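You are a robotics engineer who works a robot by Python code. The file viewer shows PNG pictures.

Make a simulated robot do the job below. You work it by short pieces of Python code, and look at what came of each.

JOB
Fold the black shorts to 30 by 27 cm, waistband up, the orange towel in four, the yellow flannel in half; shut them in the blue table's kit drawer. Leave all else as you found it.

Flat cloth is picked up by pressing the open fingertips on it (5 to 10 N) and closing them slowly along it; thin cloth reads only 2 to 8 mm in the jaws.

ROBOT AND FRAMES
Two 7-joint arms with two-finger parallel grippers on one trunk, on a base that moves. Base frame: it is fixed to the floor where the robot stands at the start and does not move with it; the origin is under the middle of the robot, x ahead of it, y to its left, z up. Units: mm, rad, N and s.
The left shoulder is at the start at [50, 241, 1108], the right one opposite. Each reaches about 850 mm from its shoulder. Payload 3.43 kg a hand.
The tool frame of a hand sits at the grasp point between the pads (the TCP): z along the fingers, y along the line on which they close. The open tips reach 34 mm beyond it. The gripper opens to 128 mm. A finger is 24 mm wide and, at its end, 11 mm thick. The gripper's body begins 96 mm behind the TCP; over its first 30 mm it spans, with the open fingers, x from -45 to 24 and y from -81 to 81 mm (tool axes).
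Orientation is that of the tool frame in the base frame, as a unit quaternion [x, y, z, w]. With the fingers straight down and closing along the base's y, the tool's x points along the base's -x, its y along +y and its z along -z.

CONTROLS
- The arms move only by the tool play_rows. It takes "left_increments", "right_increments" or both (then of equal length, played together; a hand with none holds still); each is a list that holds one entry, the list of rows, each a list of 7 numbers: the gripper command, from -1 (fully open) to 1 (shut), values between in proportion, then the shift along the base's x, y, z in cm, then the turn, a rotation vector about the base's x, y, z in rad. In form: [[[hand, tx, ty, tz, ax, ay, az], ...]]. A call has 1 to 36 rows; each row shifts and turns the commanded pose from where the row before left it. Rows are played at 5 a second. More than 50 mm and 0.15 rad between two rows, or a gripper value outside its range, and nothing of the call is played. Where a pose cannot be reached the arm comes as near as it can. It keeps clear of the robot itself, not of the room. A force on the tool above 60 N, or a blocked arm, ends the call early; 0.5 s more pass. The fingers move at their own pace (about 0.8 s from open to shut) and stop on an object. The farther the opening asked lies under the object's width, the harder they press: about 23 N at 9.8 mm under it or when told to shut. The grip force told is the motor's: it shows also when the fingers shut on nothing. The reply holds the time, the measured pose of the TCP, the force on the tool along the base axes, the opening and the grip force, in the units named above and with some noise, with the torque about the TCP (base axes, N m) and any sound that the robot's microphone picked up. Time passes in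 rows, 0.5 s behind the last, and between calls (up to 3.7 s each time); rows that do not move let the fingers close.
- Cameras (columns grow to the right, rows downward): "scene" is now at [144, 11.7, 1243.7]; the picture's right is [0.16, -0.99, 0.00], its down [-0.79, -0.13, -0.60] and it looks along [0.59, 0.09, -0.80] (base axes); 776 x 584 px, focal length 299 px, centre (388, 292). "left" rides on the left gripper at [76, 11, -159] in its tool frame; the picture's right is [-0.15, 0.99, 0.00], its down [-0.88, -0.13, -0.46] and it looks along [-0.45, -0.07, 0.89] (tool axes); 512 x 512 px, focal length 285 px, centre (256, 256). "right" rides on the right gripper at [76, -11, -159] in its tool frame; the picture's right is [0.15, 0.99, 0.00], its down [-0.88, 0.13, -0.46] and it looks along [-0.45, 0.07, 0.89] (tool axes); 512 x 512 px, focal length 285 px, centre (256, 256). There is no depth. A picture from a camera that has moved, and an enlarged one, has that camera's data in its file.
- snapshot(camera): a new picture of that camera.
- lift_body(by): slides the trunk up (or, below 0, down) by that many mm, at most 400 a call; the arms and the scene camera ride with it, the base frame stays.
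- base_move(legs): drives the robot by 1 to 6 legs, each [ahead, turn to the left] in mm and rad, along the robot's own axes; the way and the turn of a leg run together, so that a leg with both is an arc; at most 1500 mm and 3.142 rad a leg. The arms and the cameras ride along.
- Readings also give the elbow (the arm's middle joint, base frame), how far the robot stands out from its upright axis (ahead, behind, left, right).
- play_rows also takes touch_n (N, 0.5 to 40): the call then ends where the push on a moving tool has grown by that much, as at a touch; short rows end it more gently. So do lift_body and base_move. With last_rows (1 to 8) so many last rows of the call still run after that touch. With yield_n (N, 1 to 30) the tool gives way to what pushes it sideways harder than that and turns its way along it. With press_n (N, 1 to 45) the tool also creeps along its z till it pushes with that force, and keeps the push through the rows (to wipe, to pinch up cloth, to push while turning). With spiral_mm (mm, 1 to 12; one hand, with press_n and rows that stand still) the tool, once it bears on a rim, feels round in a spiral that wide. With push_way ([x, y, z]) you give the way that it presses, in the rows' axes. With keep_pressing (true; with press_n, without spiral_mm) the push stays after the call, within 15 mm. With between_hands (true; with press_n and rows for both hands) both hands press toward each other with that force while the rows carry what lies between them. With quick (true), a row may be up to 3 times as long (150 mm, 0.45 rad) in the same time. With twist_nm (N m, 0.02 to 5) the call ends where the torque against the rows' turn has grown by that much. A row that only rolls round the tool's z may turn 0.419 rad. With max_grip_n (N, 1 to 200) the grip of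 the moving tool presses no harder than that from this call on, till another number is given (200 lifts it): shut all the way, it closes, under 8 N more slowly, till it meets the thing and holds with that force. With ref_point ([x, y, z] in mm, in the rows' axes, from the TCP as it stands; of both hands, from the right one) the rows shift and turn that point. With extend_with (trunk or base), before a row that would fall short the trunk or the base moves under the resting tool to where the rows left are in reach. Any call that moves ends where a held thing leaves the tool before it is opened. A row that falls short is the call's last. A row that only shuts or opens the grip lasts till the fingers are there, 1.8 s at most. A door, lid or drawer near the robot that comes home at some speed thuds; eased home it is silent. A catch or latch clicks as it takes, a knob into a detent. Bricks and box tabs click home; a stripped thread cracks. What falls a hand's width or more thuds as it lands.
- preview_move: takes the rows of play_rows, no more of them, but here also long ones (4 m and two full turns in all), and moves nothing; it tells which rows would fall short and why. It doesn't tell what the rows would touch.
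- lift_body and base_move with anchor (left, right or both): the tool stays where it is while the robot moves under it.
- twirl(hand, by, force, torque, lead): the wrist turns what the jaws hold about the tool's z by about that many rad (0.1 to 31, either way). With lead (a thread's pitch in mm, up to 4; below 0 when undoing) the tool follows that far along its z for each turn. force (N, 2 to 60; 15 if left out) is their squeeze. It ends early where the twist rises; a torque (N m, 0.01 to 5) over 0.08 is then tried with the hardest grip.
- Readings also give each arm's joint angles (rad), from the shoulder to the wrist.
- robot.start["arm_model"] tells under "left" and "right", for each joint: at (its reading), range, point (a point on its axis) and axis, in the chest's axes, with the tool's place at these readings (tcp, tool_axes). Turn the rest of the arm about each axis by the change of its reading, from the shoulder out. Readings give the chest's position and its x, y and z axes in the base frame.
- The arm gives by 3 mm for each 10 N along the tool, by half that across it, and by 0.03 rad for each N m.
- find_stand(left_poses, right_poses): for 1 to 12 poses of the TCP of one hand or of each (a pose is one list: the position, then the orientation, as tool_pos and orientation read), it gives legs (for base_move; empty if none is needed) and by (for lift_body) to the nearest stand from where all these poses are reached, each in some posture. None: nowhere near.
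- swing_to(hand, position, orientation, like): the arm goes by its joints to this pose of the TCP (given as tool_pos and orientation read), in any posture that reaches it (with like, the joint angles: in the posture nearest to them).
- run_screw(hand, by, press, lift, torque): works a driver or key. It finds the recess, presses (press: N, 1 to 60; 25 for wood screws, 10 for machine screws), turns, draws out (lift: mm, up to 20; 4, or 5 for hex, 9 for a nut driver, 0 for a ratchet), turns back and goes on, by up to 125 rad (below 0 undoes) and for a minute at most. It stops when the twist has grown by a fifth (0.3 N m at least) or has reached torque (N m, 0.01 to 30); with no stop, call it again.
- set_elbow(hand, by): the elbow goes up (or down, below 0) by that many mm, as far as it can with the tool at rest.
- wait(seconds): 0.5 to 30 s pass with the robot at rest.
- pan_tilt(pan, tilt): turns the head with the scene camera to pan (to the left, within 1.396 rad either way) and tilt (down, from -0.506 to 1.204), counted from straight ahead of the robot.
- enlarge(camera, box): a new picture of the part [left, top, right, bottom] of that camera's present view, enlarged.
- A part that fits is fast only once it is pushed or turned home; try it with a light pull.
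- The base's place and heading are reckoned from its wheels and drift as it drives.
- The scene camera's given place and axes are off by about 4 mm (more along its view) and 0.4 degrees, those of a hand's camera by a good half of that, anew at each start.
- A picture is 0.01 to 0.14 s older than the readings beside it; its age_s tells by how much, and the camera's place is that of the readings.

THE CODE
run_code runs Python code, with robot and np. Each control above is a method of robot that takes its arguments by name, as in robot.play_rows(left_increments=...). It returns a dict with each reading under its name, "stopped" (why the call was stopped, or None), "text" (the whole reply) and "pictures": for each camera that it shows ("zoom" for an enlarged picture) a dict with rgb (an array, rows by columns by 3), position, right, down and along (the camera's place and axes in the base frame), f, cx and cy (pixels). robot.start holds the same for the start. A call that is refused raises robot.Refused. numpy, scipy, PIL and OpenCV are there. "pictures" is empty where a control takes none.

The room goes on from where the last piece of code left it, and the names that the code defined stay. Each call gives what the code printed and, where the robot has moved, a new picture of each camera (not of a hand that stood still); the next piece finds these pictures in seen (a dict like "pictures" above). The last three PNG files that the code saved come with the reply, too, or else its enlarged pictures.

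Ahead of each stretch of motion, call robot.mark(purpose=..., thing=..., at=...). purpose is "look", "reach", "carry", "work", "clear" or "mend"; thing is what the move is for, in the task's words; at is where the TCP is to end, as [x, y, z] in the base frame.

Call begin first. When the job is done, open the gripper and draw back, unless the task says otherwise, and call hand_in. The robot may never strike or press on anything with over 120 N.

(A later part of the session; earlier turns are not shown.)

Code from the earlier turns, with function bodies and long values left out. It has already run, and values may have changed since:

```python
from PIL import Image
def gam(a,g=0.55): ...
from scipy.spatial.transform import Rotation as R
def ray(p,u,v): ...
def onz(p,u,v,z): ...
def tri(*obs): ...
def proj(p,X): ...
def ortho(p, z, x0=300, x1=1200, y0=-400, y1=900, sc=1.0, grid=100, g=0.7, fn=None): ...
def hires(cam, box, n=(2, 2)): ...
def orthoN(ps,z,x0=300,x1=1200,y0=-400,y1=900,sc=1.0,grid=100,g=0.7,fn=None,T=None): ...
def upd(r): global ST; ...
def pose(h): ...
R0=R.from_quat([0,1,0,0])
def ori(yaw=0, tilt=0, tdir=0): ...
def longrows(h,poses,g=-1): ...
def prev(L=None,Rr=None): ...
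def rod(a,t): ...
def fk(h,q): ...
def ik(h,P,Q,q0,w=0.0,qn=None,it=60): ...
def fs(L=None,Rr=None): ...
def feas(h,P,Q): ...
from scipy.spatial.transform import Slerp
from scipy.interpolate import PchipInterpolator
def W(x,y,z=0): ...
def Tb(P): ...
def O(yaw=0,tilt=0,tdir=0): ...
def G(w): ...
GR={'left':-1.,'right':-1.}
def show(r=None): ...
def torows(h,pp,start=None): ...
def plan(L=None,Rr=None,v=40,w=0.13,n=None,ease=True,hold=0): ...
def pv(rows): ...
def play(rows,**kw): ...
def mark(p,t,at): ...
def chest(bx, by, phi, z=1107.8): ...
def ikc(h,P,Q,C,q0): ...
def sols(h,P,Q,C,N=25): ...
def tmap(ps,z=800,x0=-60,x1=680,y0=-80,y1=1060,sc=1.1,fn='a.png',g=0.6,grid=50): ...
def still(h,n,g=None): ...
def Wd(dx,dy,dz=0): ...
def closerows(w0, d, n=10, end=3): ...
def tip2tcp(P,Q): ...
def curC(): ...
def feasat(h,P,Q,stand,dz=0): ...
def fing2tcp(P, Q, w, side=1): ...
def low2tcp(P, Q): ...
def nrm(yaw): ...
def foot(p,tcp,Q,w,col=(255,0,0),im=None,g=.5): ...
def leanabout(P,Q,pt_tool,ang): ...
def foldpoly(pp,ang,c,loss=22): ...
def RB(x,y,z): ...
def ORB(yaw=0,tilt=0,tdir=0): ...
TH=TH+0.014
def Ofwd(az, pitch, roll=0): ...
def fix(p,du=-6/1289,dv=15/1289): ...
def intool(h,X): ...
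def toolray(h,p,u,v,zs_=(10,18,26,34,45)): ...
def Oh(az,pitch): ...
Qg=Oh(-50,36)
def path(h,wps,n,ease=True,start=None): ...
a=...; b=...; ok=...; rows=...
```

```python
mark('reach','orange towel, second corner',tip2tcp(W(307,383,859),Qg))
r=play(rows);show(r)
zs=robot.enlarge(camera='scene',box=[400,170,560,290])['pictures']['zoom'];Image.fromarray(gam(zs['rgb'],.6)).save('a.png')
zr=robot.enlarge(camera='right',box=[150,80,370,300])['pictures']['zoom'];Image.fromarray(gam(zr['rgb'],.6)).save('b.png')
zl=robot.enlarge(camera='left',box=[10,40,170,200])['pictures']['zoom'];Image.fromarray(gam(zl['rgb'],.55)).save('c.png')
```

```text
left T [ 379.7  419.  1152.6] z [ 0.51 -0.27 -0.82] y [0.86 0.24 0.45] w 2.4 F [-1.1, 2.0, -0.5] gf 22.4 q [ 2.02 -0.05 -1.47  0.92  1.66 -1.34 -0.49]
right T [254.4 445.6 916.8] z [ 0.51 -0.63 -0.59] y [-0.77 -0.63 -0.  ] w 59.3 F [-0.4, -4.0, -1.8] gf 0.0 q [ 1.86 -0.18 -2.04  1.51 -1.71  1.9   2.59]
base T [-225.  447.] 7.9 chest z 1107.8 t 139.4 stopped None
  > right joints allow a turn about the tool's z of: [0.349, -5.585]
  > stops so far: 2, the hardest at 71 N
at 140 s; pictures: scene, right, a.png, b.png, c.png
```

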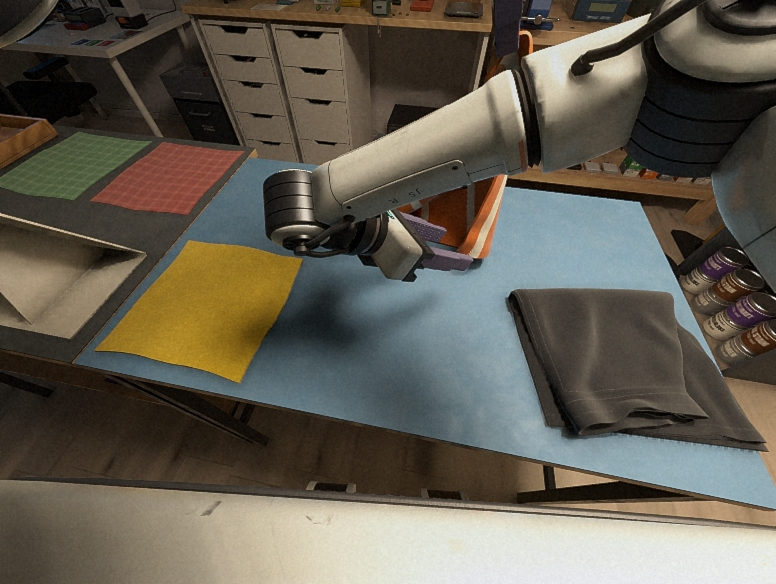

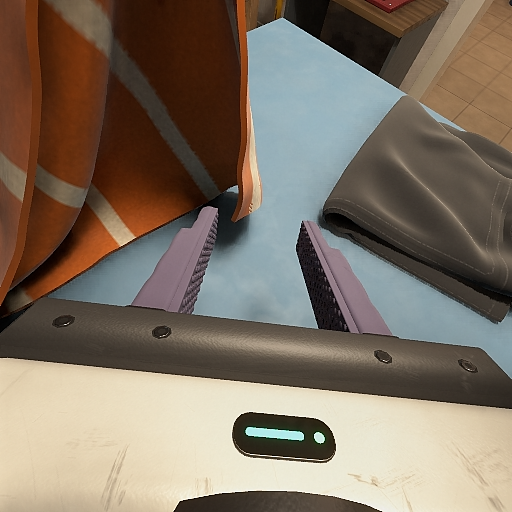

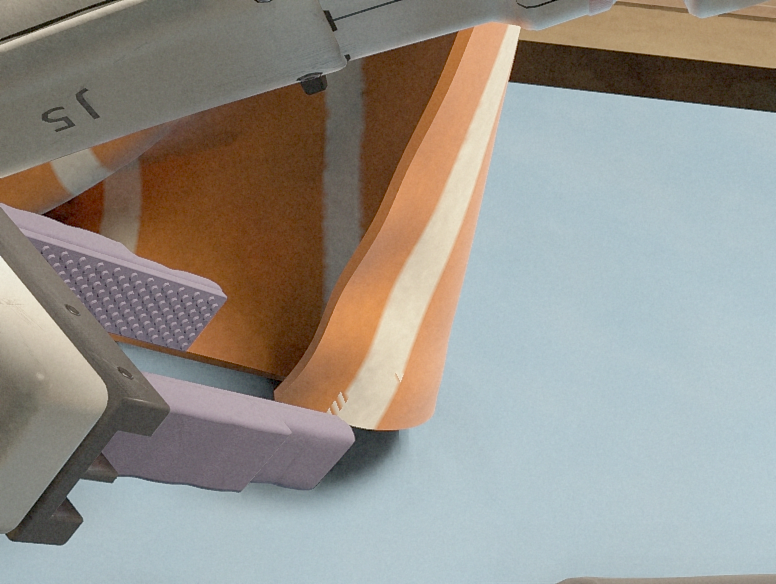

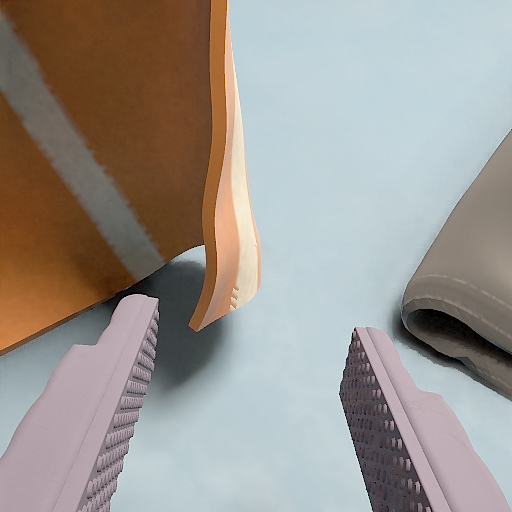

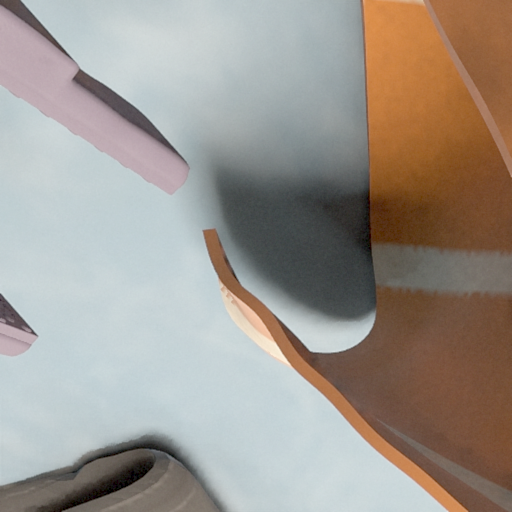

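```python
zsf=fix(zs)
XB,e=tri((zsf,274,394),(zr,192,328));print('B',Tb(XB).round(),e,intool('right',XB))
X2,e=tri((zsf,345,402),(zr,236,295));print('mark',Tb(X2).round(),e,intool('right',X2))
X3,e=tri((zl,210,230),(zr,192,328));print('B lr',Tb(X3).round(),e,intool('right',X3))
b=intool('right',XB);p,q=pose('right')
d=np.array([b[0]+12,b[1]+8,b[2]+29-34]);print(d)
rows=plan(Rr=[(p+q.apply(d),q,G(56))],n=5)
rows['right']+=[[G(w),0,0,0,0,0,0] for w in(44,32,20,0,0,0)]
if e[0]<5 and 'every row' in pv(rows):
    mark('reach','orange towel, second corner',p+q.apply(d))
    r=play(rows);show(r)
    zr=robot.enlarge(camera='right',box=[150,80,370,300])['pictures']['zoom'];Image.fromarray(gam(zr['rgb'],.6)).save('b.png')
```

```text
B [306. 414. 858.] [np.float64(0.8), np.float64(0.8)] [-14.4 -19.6  80.3]
mark [306. 389. 858.] [np.float64(0.0), np.float64(0.0)] [-3.3 -4.2 96.7]
B lr [309. 413. 854.] [np.float64(1.5), np.float64(1.5)] [-16.3 -20.9  85.3]
[ -2.4 -11.6  75.3]
preview 11 rows: every row is in reach
left T [ 379.7  419.1 1152.6] z [ 0.51 -0.27 -0.82] y [0.86 0.24 0.45] w 2.4 F [-1.2, 1.8, -0.3] gf 23.4 q [ 2.02 -0.05 -1.47  0.92  1.66 -1.34 -0.49]
right T [301.8 406.1 870.1] z [ 0.52 -0.63 -0.59] y [-0.77 -0.63 -0.  ] w 3.1 F [-1.7, 0.1, -2.7] gf 23.0 q [ 1.78 -0.09 -2.15  1.47 -1.83  1.78  2.54]
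base T [-225.  447.] 7.9 chest z 1107.8 t 142.6 stopped None
  > right joints allow a turn about the tool's z of: [0.524, -5.411]
  > stops so far: 2, the hardest at 71 N
at 143 s; pictures: scene, right, b.png
```

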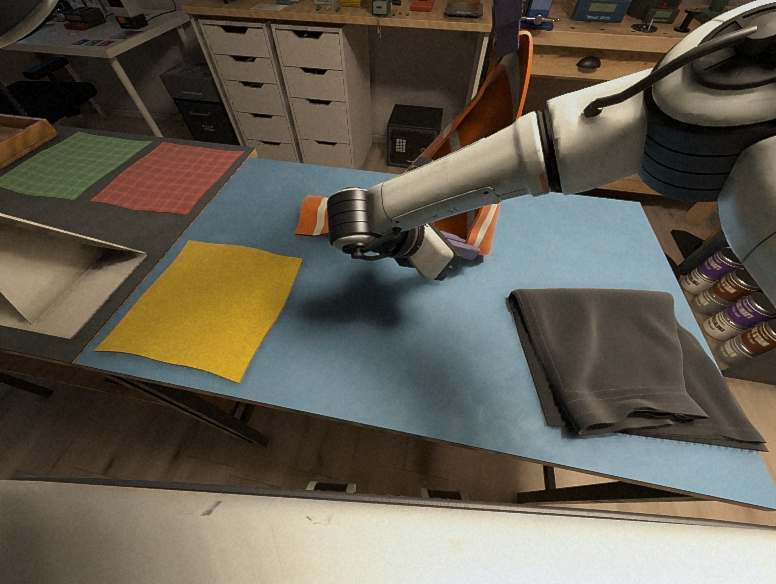

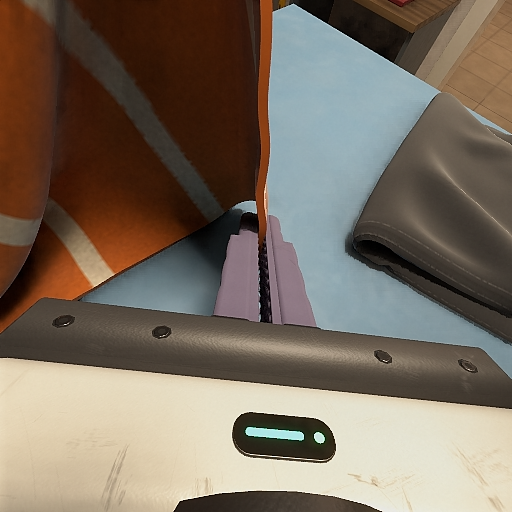

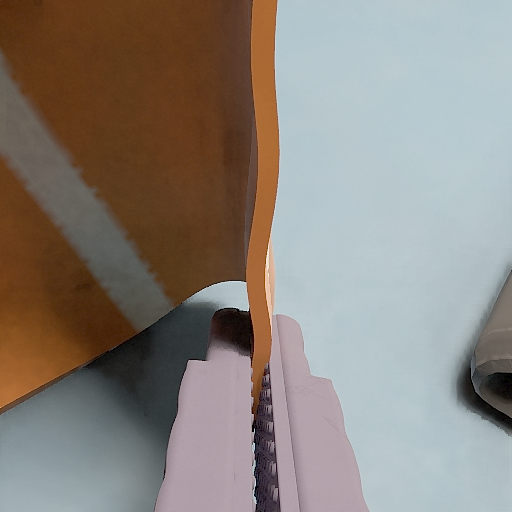

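```python
def OL(t,s=30): return O(0,t,0)*R0.inv()*R.from_euler('z',-TH)*R.from_euler('z',TH)*ori(-90,s,-90) if False else R.from_euler('z',TH)*R.from_euler('y',-t,degrees=True)*ori(-90,s,-90)
def ORt(t,s=0): return R.from_euler('z',TH)*R.from_euler('y',-t,degrees=True)*ori(-90,s,90)
print((R.from_euler('z',-TH)*OL(52)).apply([0,0,1]))
Lw=[(W(400,475,1190),OL(42,22),.33),(W(395,595,1268),OL(48,28),.66),(W(378,660,1350),OL(54,30),1)]
Rw=[(W(332,338,960),Oh(15,47),.33),(W(365,358,1128),O(-103,50,25),.66),(W(378,380,1350),ORt(54,0),1)]
L=[(tip2tcp(P,Q),Q,1,u) for P,Q,u in Lw];Rr=[(tip2tcp(P,Q),Q,1,u) for P,Q,u in Rw]
rows=plan(L=L,Rr=Rr,v=38,w=.14)
n=len(rows['left']);a=path('left',L,n);b=path('right',Rr,n)
print([int(np.linalg.norm((x[0]+x[1].apply([0,0,34]))-(y[0]+y[1].apply([0,0,34])))) for x,y in zip(a,b)])
if 'every row' in pv(rows):
    mark('work','orange towel, spread it hanging',Rr[-1][0])
    r=play(rows);show(r)
    mark('look','orange towel',Rr[-1][0])
    r=upd(robot.pan_tilt(pan=0.0,tilt=0.62))
```

```text
[ 0.68243733 -0.5        -0.53317848]
[285, 284, 283, 283, 282, 281, 281, 280, 279, 278, 276, 273, 272, 272, 273, 275, 276, 277, 276, 277, 277, 278, 278, 278, 278, 279, 279, 279, 279, 280]
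preview 30 rows: every row is in reach
left T [ 354.   676.4 1367.4] z [ 0.7  -0.5  -0.51] y [0.59 0.   0.81] w 2.4 F [0.9, 1.8, -0.3] gf 23.0 q [ 2.14  0.53 -1.17  0.97  1.81 -1.39 -1.34]
right T [ 350.8  379.8 1370.3] z [ 0.81  0.   -0.59] y [0.59 0.   0.81] w 3.1 F [1.1, -1.4, -6.3] gf 23.6 q [ 2.65  0.31 -1.9   1.18 -1.4   1.44 -0.66]
base T [-225.  447.] 7.9 chest z 1108.2 t 149.1 stopped None
  > left joints allow a turn about the tool's z of: [1.571, -4.363]
  > right joints allow a turn about the tool's z of: [3.665, -2.269]
  > stops so far: 2, the hardest at 71 N
at 150 s; pictures: scene, right, left
```

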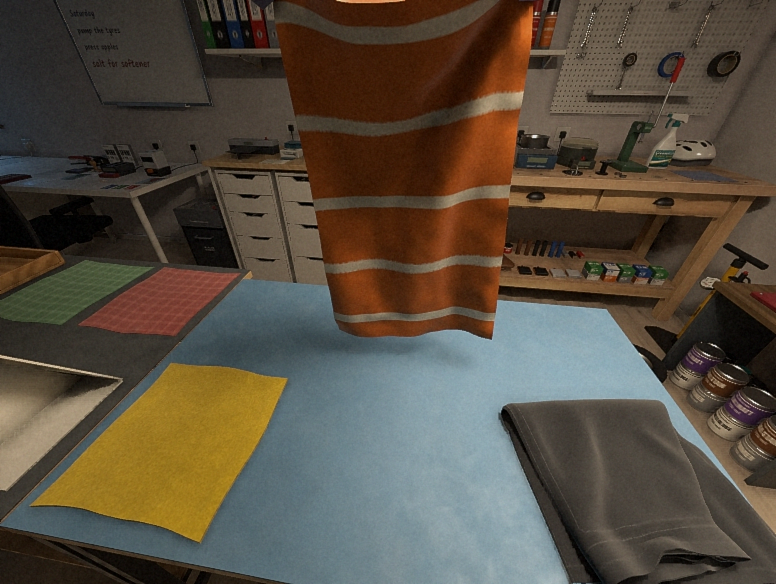

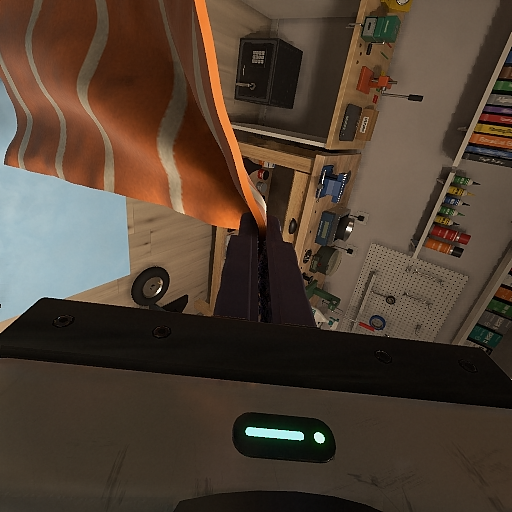

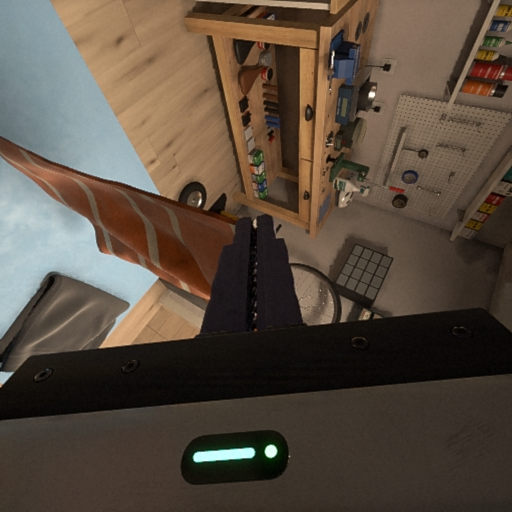

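```python
s_=fix(seen['scene']);r_=seen['right']
X,e=tri((s_,492,339),(r_,5,163));print('C',Tb(X).round(),e)
def onx(p,u,v,x):
    o,d=ray(p,u,v);a=Tb(o);b=Tb(o+d)-a;return (a+b*(x-a[0])/b[0]).round()
for x in(380,400):print([onx(s_,*uv,x) for uv in[(337,327),(492,339),(313,205),(511,192),(296,123),(523,100),(276,5),(533,2),(400,2)]])
zs=robot.enlarge(camera='scene',box=[240,0,570,130])['pictures']['zoom'];Image.fromarray(gam(zs['rgb'],.6)).save('a.png')
```

```text
C [365. 327. 879.] [np.float64(0.1), np.float64(0.1)]
[array([380., 631., 859.]), array([380., 322., 865.]), array([ 380.,  645., 1113.]), array([ 380.,  350., 1145.]), array([ 380.,  653., 1226.]), array([ 380.,  362., 1254.]), array([ 380.,  655., 1343.]), array([ 380.,  373., 1341.]), array([ 380.,  513., 1343.])]
[array([400., 638., 841.]), array([400., 315., 847.]), array([ 400.,  653., 1106.]), array([ 400.,  345., 1140.]), array([ 400.,  661., 1224.]), array([ 400.,  357., 1254.]), array([ 400.,  664., 1347.]), array([ 400.,  369., 1344.]), array([ 400.,  515., 1347.])]
at 152 s; pictures: a.png
```

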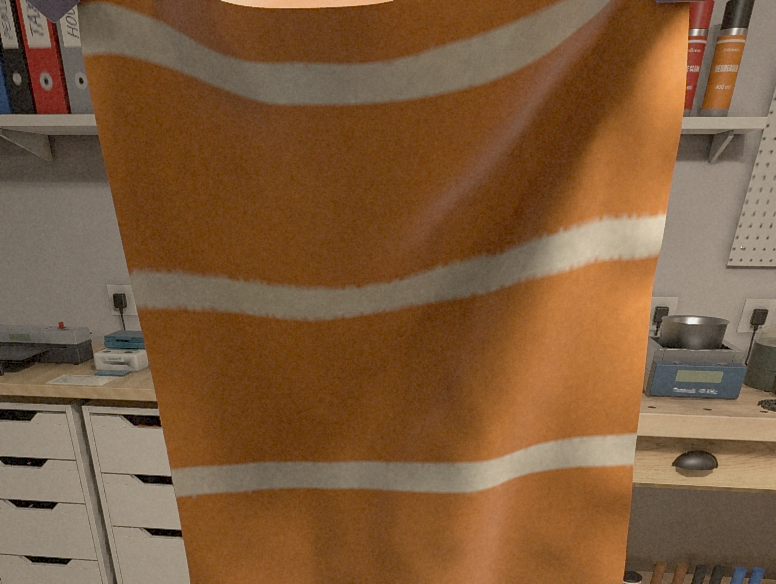

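```python
def both(pts):
    L=[];Rr=[]
    for x,z,t,dx,dz,u in pts:
        Ql,Qr=OL(t,30),ORt(t,0)
        L.append((tip2tcp(W(x,665,z),Ql),Ql,1,u));Rr.append((tip2tcp(W(x+dx,368,z+dz),Qr),Qr,1,u))
    return L,Rr
L,Rr=both([(230,1352,46,0,-22,.5),(90,1330,40,0,-22,1)])
rows=plan(L=L,Rr=Rr,v=30,hold=3)
if 'every row' in pv(rows):
    mark('work','orange towel, lay it down',Rr[-1][0])
    r=play(rows);show(r)
    L,Rr=both([(135,1290,40,-6,-21,.15),(240,1195,40,-10,-20,.45),(350,1100,40,-10,-20,.75),(440,1030,42,-8,-20,1)])
    rows=plan(L=L,Rr=Rr,v=32,hold=1)
    if 'every row' in pv(rows):
        mark('work','orange towel, lay it down',Rr[-1][0])
        r=play(rows);show(r)
        mark('look','orange towel',Rr[-1][0])
        r=upd(robot.pan_tilt(pan=0.0,tilt=0.95))
```

```text
preview 16 rows: right hand would fall short: row 11, 12, 13 (row 11: the arm would meet the robot's body; short by 9.0 mm and 0.0 rad; the last pose is in reach with the trunk moved by -50.0 mm; with extend_with the robot looks for a place from which the rows are in reach)
at 152 s; pictures: scene
```

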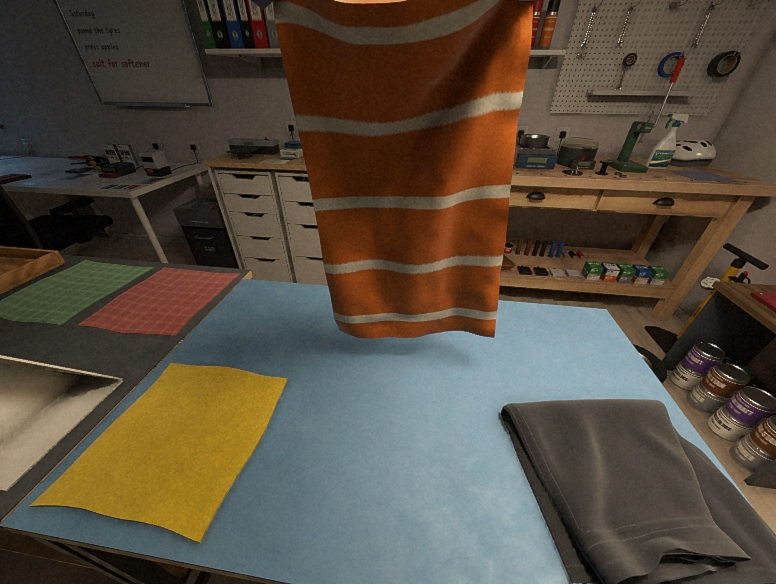

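```python
for x0,t0 in[(110,34),(120,32),(135,32),(150,32)]:
    L,Rr=both([(245,1352,44,0,-22,.5),(x0,1332,t0,0,-22,1)])
    rows=plan(L=L,Rr=Rr,v=30,hold=3)
    pts2=[(x0+42,1292,t0,-6,-21,.15),(x0+140,1197,34,-10,-20,.45),(x0+245,1100,38,-10,-20,.75),(x0+335,1030,42,-8,-20,1)]
    L2,R2=both(pts2)
    r2={'left':torows('left',path('left',L2,16,start=L[-1][:2]),start=L[-1][:2]),'right':torows('right',path('right',R2,16,start=Rr[-1][:2]),start=Rr[-1][:2])}
    if 'every row' in pv({h:rows[h]+r2[h] for h in rows}):
        print(x0,t0)
        mark('work','orange towel, lay it down',R2[-1][0])
        r=play({h:rows[h]+r2[h] for h in rows});show(r)
        mark('look','orange towel',R2[-1][0])
        r=upd(robot.pan_tilt(pan=0.0,tilt=0.95));break
```

```text
preview 31 rows: every row is in reach
110 34
left T [ 425.7  682.  1052.6] z [ 0.58 -0.5  -0.64] y [ 0.74 -0.    0.67] w 2.4 F [-1.4, 2.0, 2.0] gf 23.1 q [ 1.61  0.69 -1.32  1.26  1.77 -1.   -1.39]
right T [ 413.8  369.  1035.7] z [ 0.67 -0.   -0.75] y [ 0.75 -0.    0.67] w 3.1 F [-1.8, -1.0, -3.4] gf 22.9 q [ 2.21  0.49 -2.12  1.67 -1.76  1.09 -0.2 ]
base T [-225.  447.] 7.9 chest z 1109.3 t 159.2 stopped None
  > left joints allow a turn about the tool's z of: [1.571, -4.887]
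  > right joints allow a turn about the tool's z of: [3.316, -2.793]
  > stops so far: 2, the hardest at 71 N
at 160 s; pictures: scene, right, left
```

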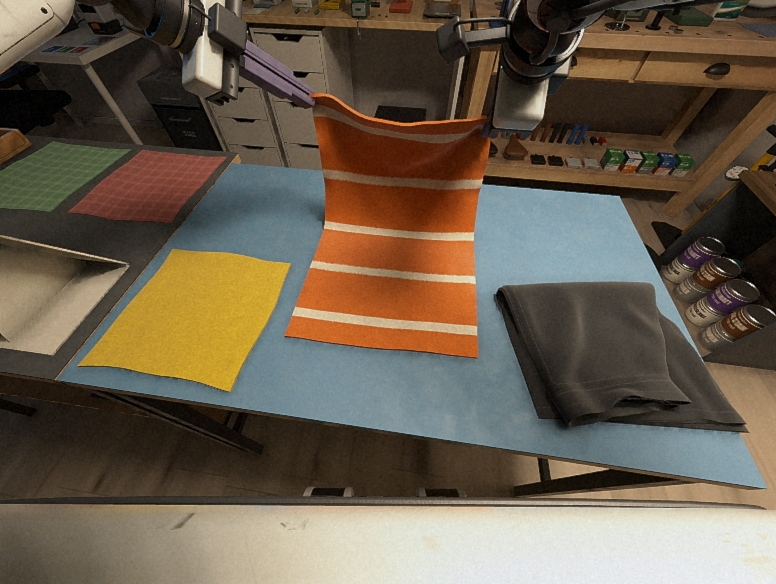

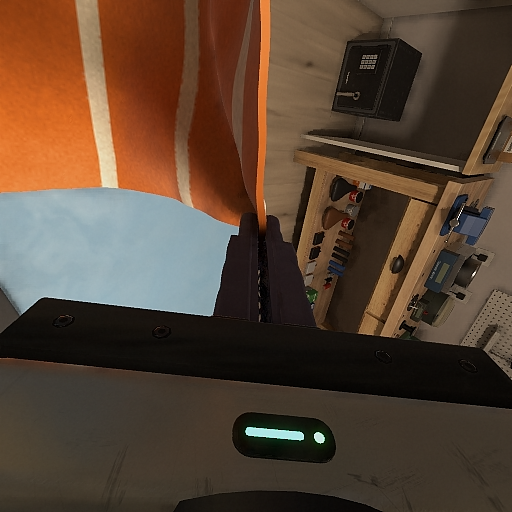

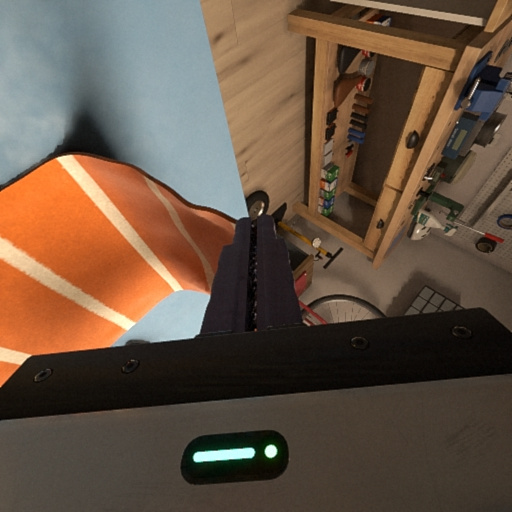

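```python
zs=robot.enlarge(camera='scene',box=[265,190,505,370])['pictures']['zoom']
tmap([fix(seen['scene']),fix(zs)],z=803,x0=-20,x1=520,y0=250,y1=780,sc=1.6,fn='a.png',g=.7)
s_=fix(seen['scene']);print([Tb(onz(s_,*uv,803)).round() for uv in[(285,335),(478,357),(474,237),(324,226)]])
```

```text
[array([129., 663., 803.]), array([133., 348., 803.]), array([408., 345., 803.]), array([398., 668., 803.])]
at 160 s; pictures: a.png
```

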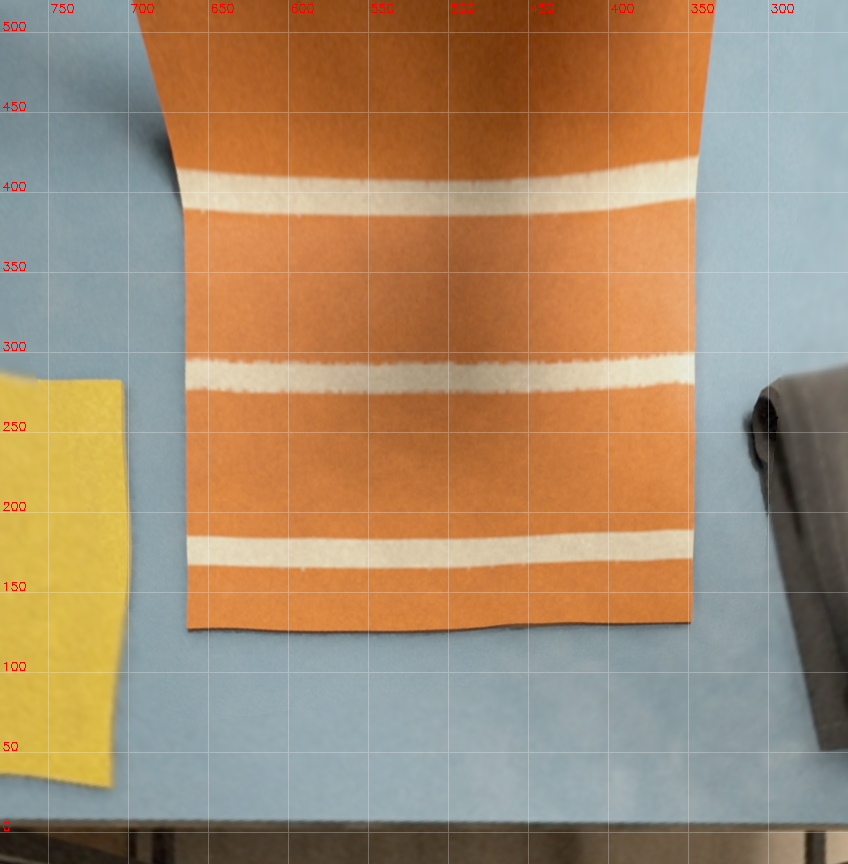

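```python
def both2(pts):
    L=[];Rr=[]
    for x,z,t,dx,dz,yl,yr,u in pts:
        Ql,Qr=OL(t,28),ORt(t,0)
        L.append((tip2tcp(W(x,yl,z),Ql),Ql,1,u));Rr.append((tip2tcp(W(x+dx,yr,z+dz),Qr),Qr,1,u))
    return L,Rr
L,Rr=both2([(335,1038,36,5,-21,661,365,.28),(260,1008,32,11,-18,658,363,.48),(197,952,28,17,-13,656,361,.68),(156,882,25,21,-7,654,360,.86),(141,828,24,22,-5,654,360,1)])
rows=plan(L=L,Rr=Rr,v=30,hold=1)
if 'every row' in pv(rows):
    mark('work','orange towel, fold end onto end',Rr[-1][0])
    r=play(rows);show(r)
    zl=robot.enlarge(camera='left',box=[130,100,390,360])['pictures']['zoom'];Image.fromarray(gam(zl['rgb'],.6)).save('a.png')
    zr=robot.enlarge(camera='right',box=[130,100,390,360])['pictures']['zoom'];Image.fromarray(gam(zr['rgb'],.6)).save('b.png')
    zs=robot.enlarge(camera='scene',box=[255,200,515,395])['pictures']['zoom'];Image.fromarray(gam(zs['rgb'],.7)).save('c.png')
```

```text
preview 19 rows: every row is in reach
left T [128.1 669.8 855.5] z [ 0.36 -0.47 -0.81] y [0.91 0.   0.41] w 2.4 F [-2.1, 2.2, 3.0] gf 23.3 q [ 1.33  1.34 -1.57  2.35  1.4  -0.82 -0.8 ]
right T [149.  359.7 854.3] z [ 0.41  0.   -0.91] y [ 0.91 -0.    0.41] w 3.1 F [-0.5, -2.1, -0.3] gf 23.4 q [ 2.1   0.46 -2.24  2.45 -1.98  1.16  0.6 ]
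base T [-225.  447.] 7.9 chest z 1108.6 t 164.8 stopped None
  > left joints allow a turn about the tool's z of: [2.094, -3.84]
  > right joints allow a turn about the tool's z of: [2.618, -3.84]
  > stops so far: 2, the hardest at 71 N
at 165 s; pictures: scene, right, left, a.png, b.png, c.png
```

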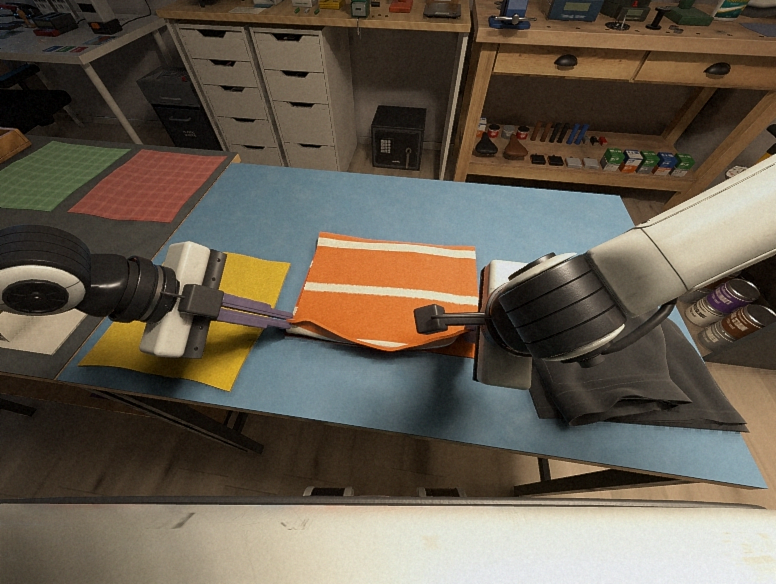

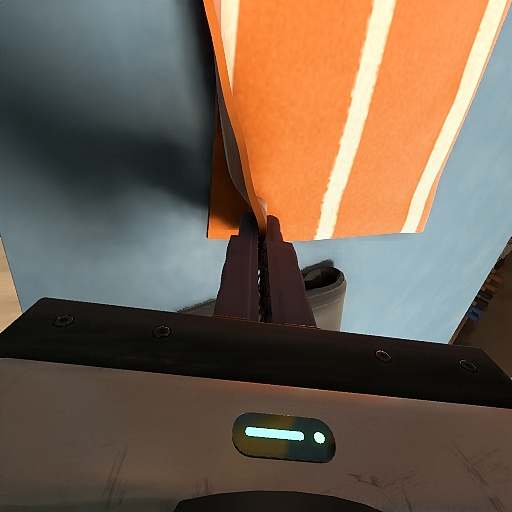

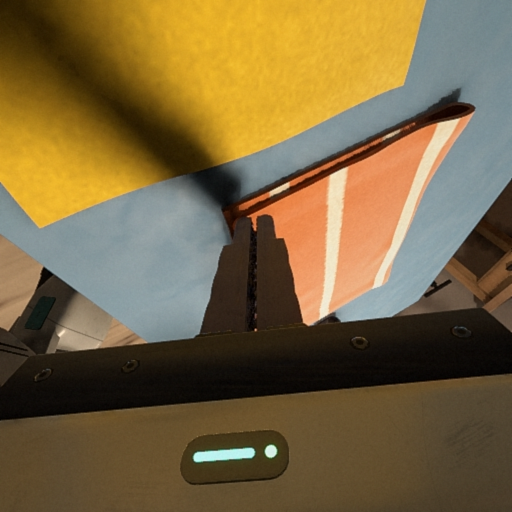

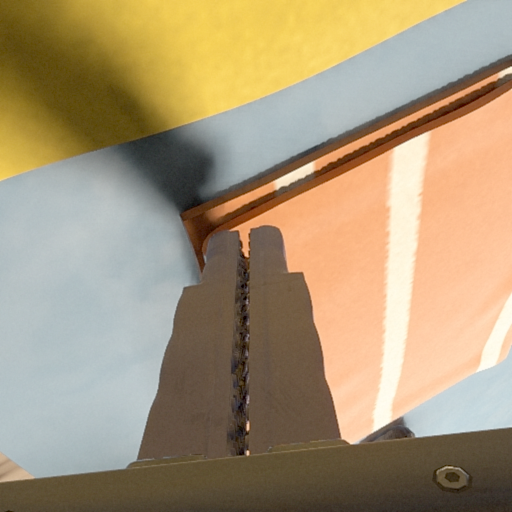

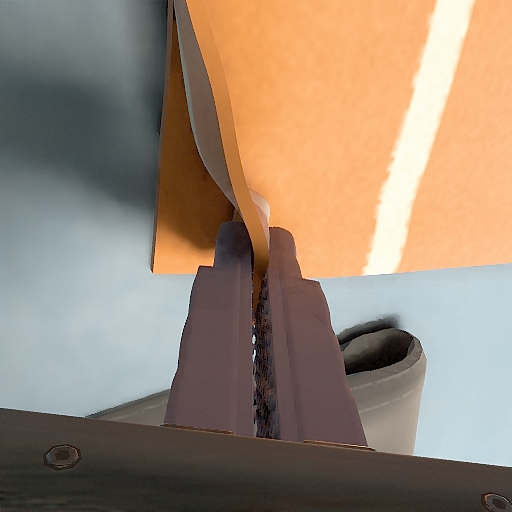

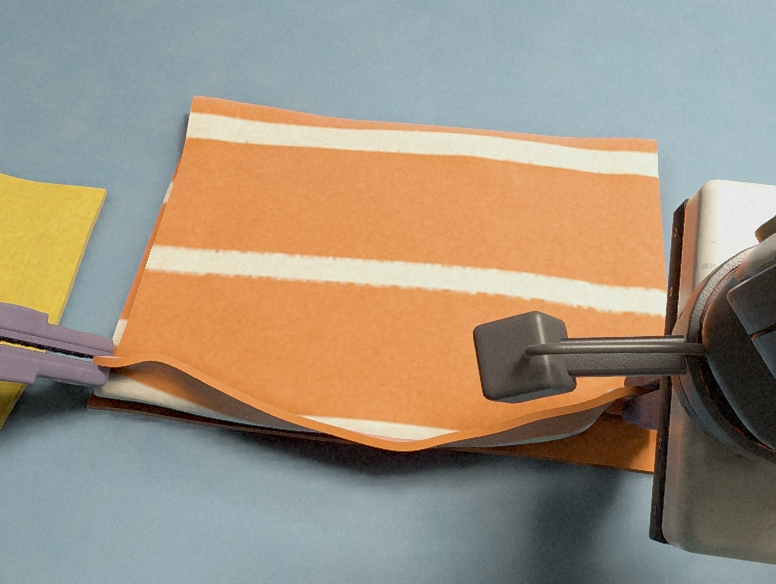

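```python
zf=fix(zs)
print('stripe2',[Tb(onz(zf,*uv,808)).round() for uv in[(148,258),(400,270),(665,302)]])
print('stripe3',[Tb(onz(zf,*uv,815)).round() for uv in[(190,125),(400,141),(657,165)]])
print('crease',[Tb(onz(zf,*uv,815)).round() for uv in[(194,97),(400,120),(657,140)]])
print('bottom end',[Tb(onz(zf,*uv,803)).round() for uv in[(88,406),(655,472)]])
print('right cam',[Tb(onz(zr,*uv,z)).round() for uv,z in[((152,271),803),((383,273),808),((445,20),808)]])
print('left cam',[Tb(onz(zl,*uv,z)).round() for uv,z in[((181,215),803),((410,142),808),((293,177),803)]])
```

```text
stripe2 [array([228., 658., 808.]), array([240., 504., 808.]), array([238., 345., 808.])]
stripe3 [array([337., 661., 815.]), array([341., 517., 815.]), array([343., 348., 815.])]
crease [array([364., 665., 815.]), array([361., 520., 815.]), array([366., 347., 815.])]
bottom end [array([127., 663., 803.]), array([130., 354., 803.])]
right cam [array([133., 346., 803.]), array([243., 342., 808.]), array([239., 448., 808.])]
left cam [array([126., 662., 803.]), array([229., 649., 808.]), array([174., 655., 803.])]
at 165 s; pictures: none, as the robot has not moved
```

```python
L,Rr=both2([(160,900,26,21,-8,656,360,.15),(212,990,28,16,-14,659,361,.36),(285,1000,30,10,-17,661,363,.52),(245,925,28,16,-11,659,362,.72),(198,862,26,19,-7,657,361,.88),(171,826,26,20,-5,656,360,1)])
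rows=plan(L=L,Rr=Rr,v=34,hold=1)
if 'every row' in pv(rows):
    mark('mend','orange towel, fold end onto end',Rr[-1][0])
    r=play(rows);show(r)
    zl=robot.enlarge(camera='left',box=[130,100,390,360])['pictures']['zoom'];Image.fromarray(gam(zl['rgb'],.6)).save('a.png')
    zr=robot.enlarge(camera='right',box=[130,100,390,360])['pictures']['zoom'];Image.fromarray(gam(zr['rgb'],.6)).save('b.png')
    zs=robot.enlarge(camera='scene',box=[255,200,515,395])['pictures']['zoom']
    tmap([fix(zs)],z=808,x0=80,x1=440,y0=300,y1=720,sc=2,fn='c.png',g=.7)
```

```text
preview 2 rows: every row is in reach
left T [158.  671.9 852.9] z [ 0.39 -0.47 -0.79] y [ 0.9  -0.01  0.44] w 2.4 F [-2.4, 2.5, 2.7] gf 23.1 q [ 1.32  1.28 -1.56  2.26  1.4  -0.78 -0.86]
right T [176.3 360.2 851.5] z [ 0.44 -0.   -0.9 ] y [ 0.9  -0.    0.44] w 3.1 F [0.6, -0.8, -2.1] gf 22.8 q [ 2.09  0.47 -2.26  2.38 -2.01  1.14  0.55]
base T [-225.  447.] 7.9 chest z 1108.6 t 165.8 stopped None
  > left joints allow a turn about the tool's z of: [2.094, -3.84]
  > right joints allow a turn about the tool's z of: [2.967, -3.665]
  > stops so far: 2, the hardest at 71 N
at 166 s; pictures: scene, right, left, a.png, b.png, c.png
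```

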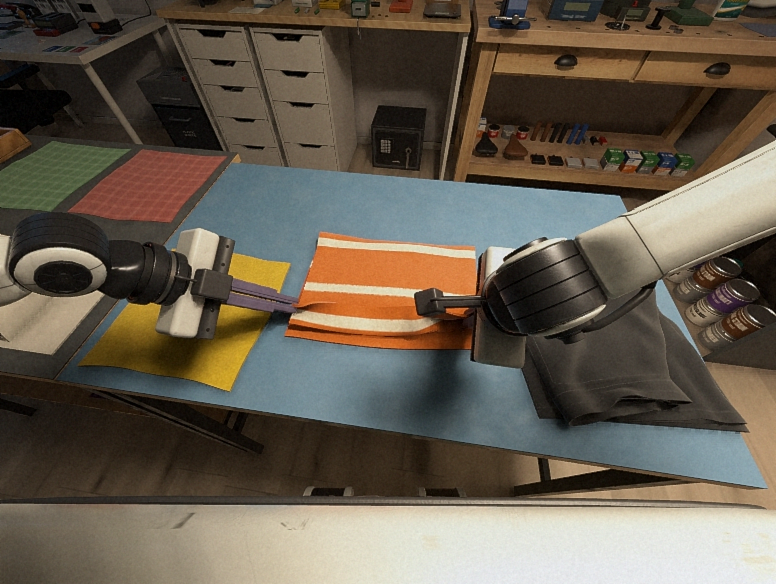

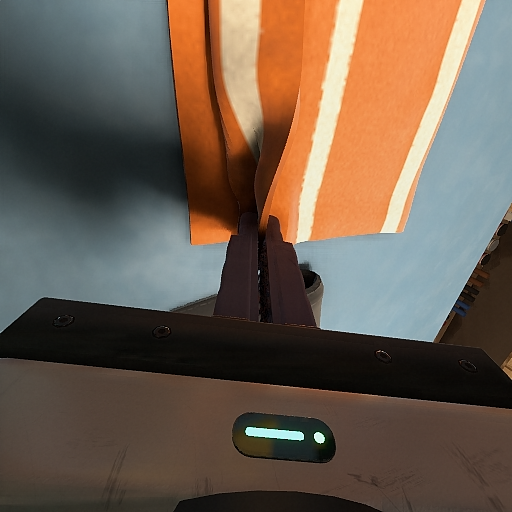

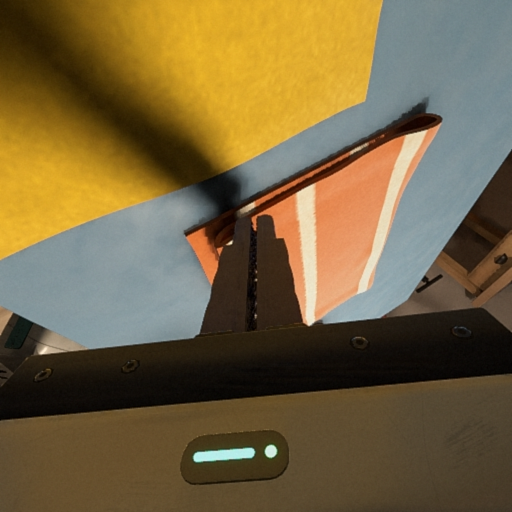

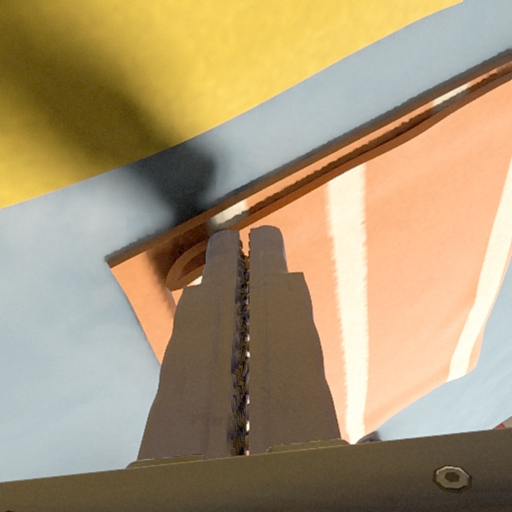

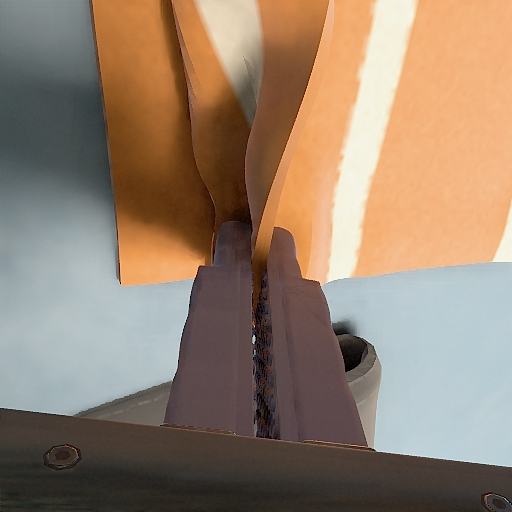

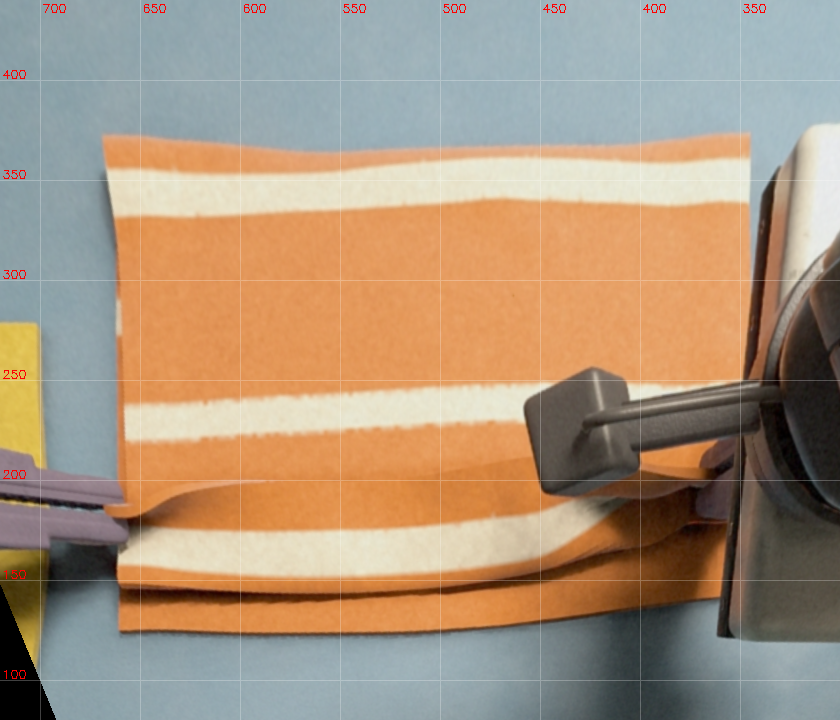

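```python
def plan(L=None,Rr=None,v=40,w=0.13,n=None,ease=True,hold=0):
    hs={h:x for h,x in(('left',L),('right',Rr)) if x}
    if not n:
        n0=1
        for h,x in hs.items():
            rs=np.array(torows(h,path(h,x,60,ease)))
            n0=max(n0,int(np.ceil(np.linalg.norm(rs[:,1:4],axis=1).max()*10*60/v)),int(np.ceil(np.linalg.norm(rs[:,4:],axis=1).max()*60/w)))
    rows={h:torows(h,path(h,x,n or n0,ease)) for h,x in hs.items()}
    for h in rows: rows[h]+= [[rows[h][-1][0],0,0,0,0,0,0]]*hold
    return rows
L,Rr=both2([(165,905,26,21,-8,656,360,.15),(210,995,28,16,-14,659,361,.36),(290,1002,30,10,-17,661,363,.54),(247,925,28,16,-11,659,362,.74),(199,862,26,21,-7,657,361,.89),(170,826,26,24,-5,656,360,1)])
rows=plan(L=L,Rr=Rr,v=40,hold=1)
if 'every row' in pv(rows):
    mark('mend','orange towel, fold end onto end',Rr[-1][0])
    r=play(rows);show(r)
    zl=robot.enlarge(camera='left',box=[130,100,390,360])['pictures']['zoom'];Image.fromarray(gam(zl['rgb'],.6)).save('a.png')
    zr=robot.enlarge(camera='right',box=[130,100,390,360])['pictures']['zoom'];Image.fromarray(gam(zr['rgb'],.6)).save('b.png')
    zs=robot.enlarge(camera='scene',box=[255,200,515,395])['pictures']['zoom']
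    tmap([fix(zs)],z=808,x0=80,x1=440,y0=300,y1=720,sc=2,fn='c.png',g=.7)
```

```text
preview 20 rows: every row is in reach
left T [156.9 672.  852.9] z [ 0.38 -0.47 -0.8 ] y [0.9  0.   0.43] w 2.4 F [-2.2, 3.4, 2.1] gf 23.4 q [ 1.33  1.29 -1.56  2.26  1.41 -0.79 -0.84]
right T [179.2 360.  851.1] z [ 0.44 -0.   -0.9 ] y [0.9  0.01 0.44] w 3.1 F [0.7, -0.1, -2.6] gf 22.4 q [ 2.08  0.48 -2.25  2.37 -2.01  1.15  0.52]
base T [-225.  447.] 7.9 chest z 1107.2 t 170.3 stopped None
  > left joints allow a turn about the tool's z of: [2.094, -3.84]
  > right joints allow a turn about the tool's z of: [2.967, -3.665]
  > stops so far: 2, the hardest at 71 N
at 170 s; pictures: scene, a.png, b.png, c.png
```

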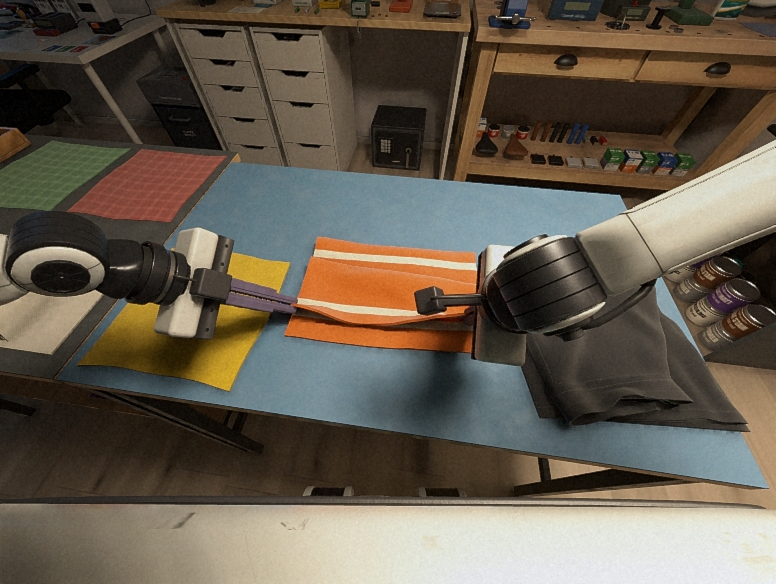

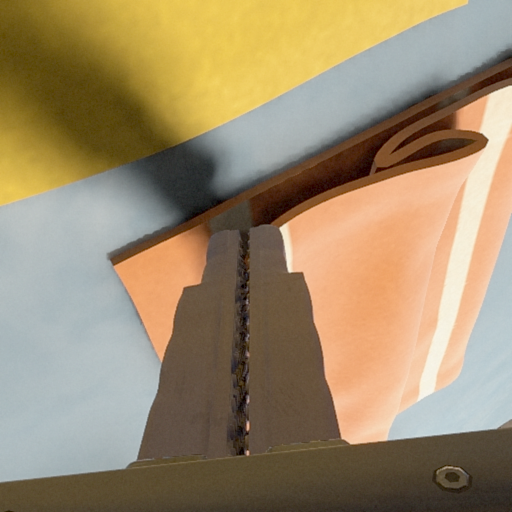

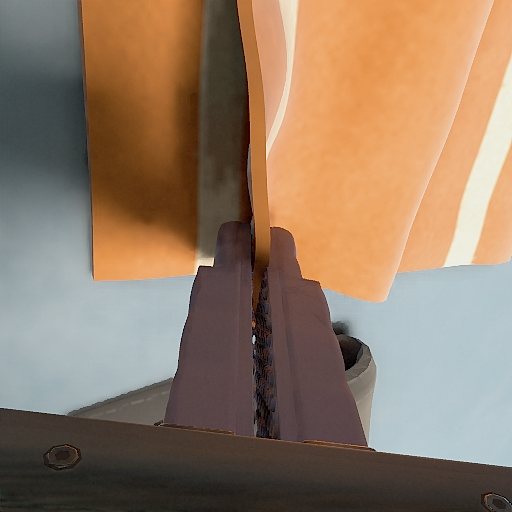

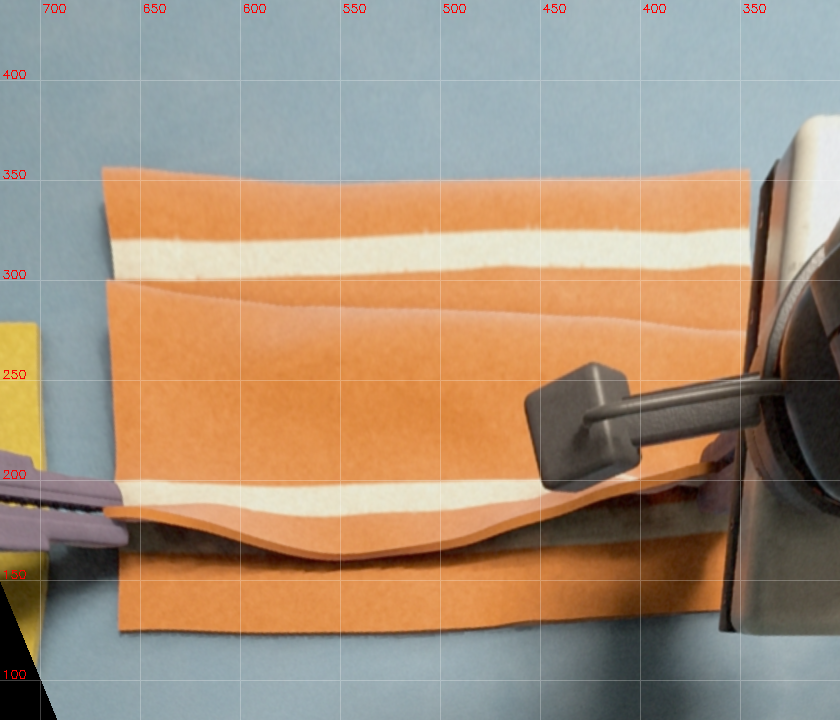

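```python
L,Rr=both2([(162,900,26,21,-8,656,360,.14),(195,995,28,16,-14,659,361,.34),(262,1068,32,8,-19,661,363,.56),(350,1092,37,0,-21,662,364,.77),(452,1032,42,-8,-20,663,365,1)])
rows=plan(L=L,Rr=Rr,v=40,hold=1)
if 'every row' in pv(rows):
    mark('mend','orange towel, reopen the fold',Rr[-1][0])
    r=play(rows);show(r)
    zs=robot.enlarge(camera='scene',box=[265,190,505,370])['pictures']['zoom']
    tmap([fix(seen['scene']),fix(zs)],z=803,x0=-20,x1=520,y0=250,y1=780,sc=1.6,fn='a.png',g=.7)
```

```text
preview 17 rows: every row is in reach
left T [ 431.5  678.9 1053.9] z [ 0.6  -0.47 -0.65] y [ 0.74 -0.    0.67] w 2.4 F [-0.2, 2.3, 1.1] gf 23.3 q [ 1.63  0.66 -1.33  1.25  1.72 -1.01 -1.34]
right T [ 421.4  364.9 1037.5] z [ 0.67  0.   -0.75] y [ 0.75 -0.    0.67] w 3.1 F [-0.3, -0.1, -2.2] gf 23.4 q [ 2.2   0.5  -2.1   1.64 -1.75  1.09 -0.25]
base T [-225.  447.] 7.9 chest z 1106.4 t 174.4 stopped None
  > left joints allow a turn about the tool's z of: [1.571, -4.363]
  > right joints allow a turn about the tool's z of: [3.316, -2.793]
  > stops so far: 2, the hardest at 71 N
at 175 s; pictures: scene, right, left, a.png
```

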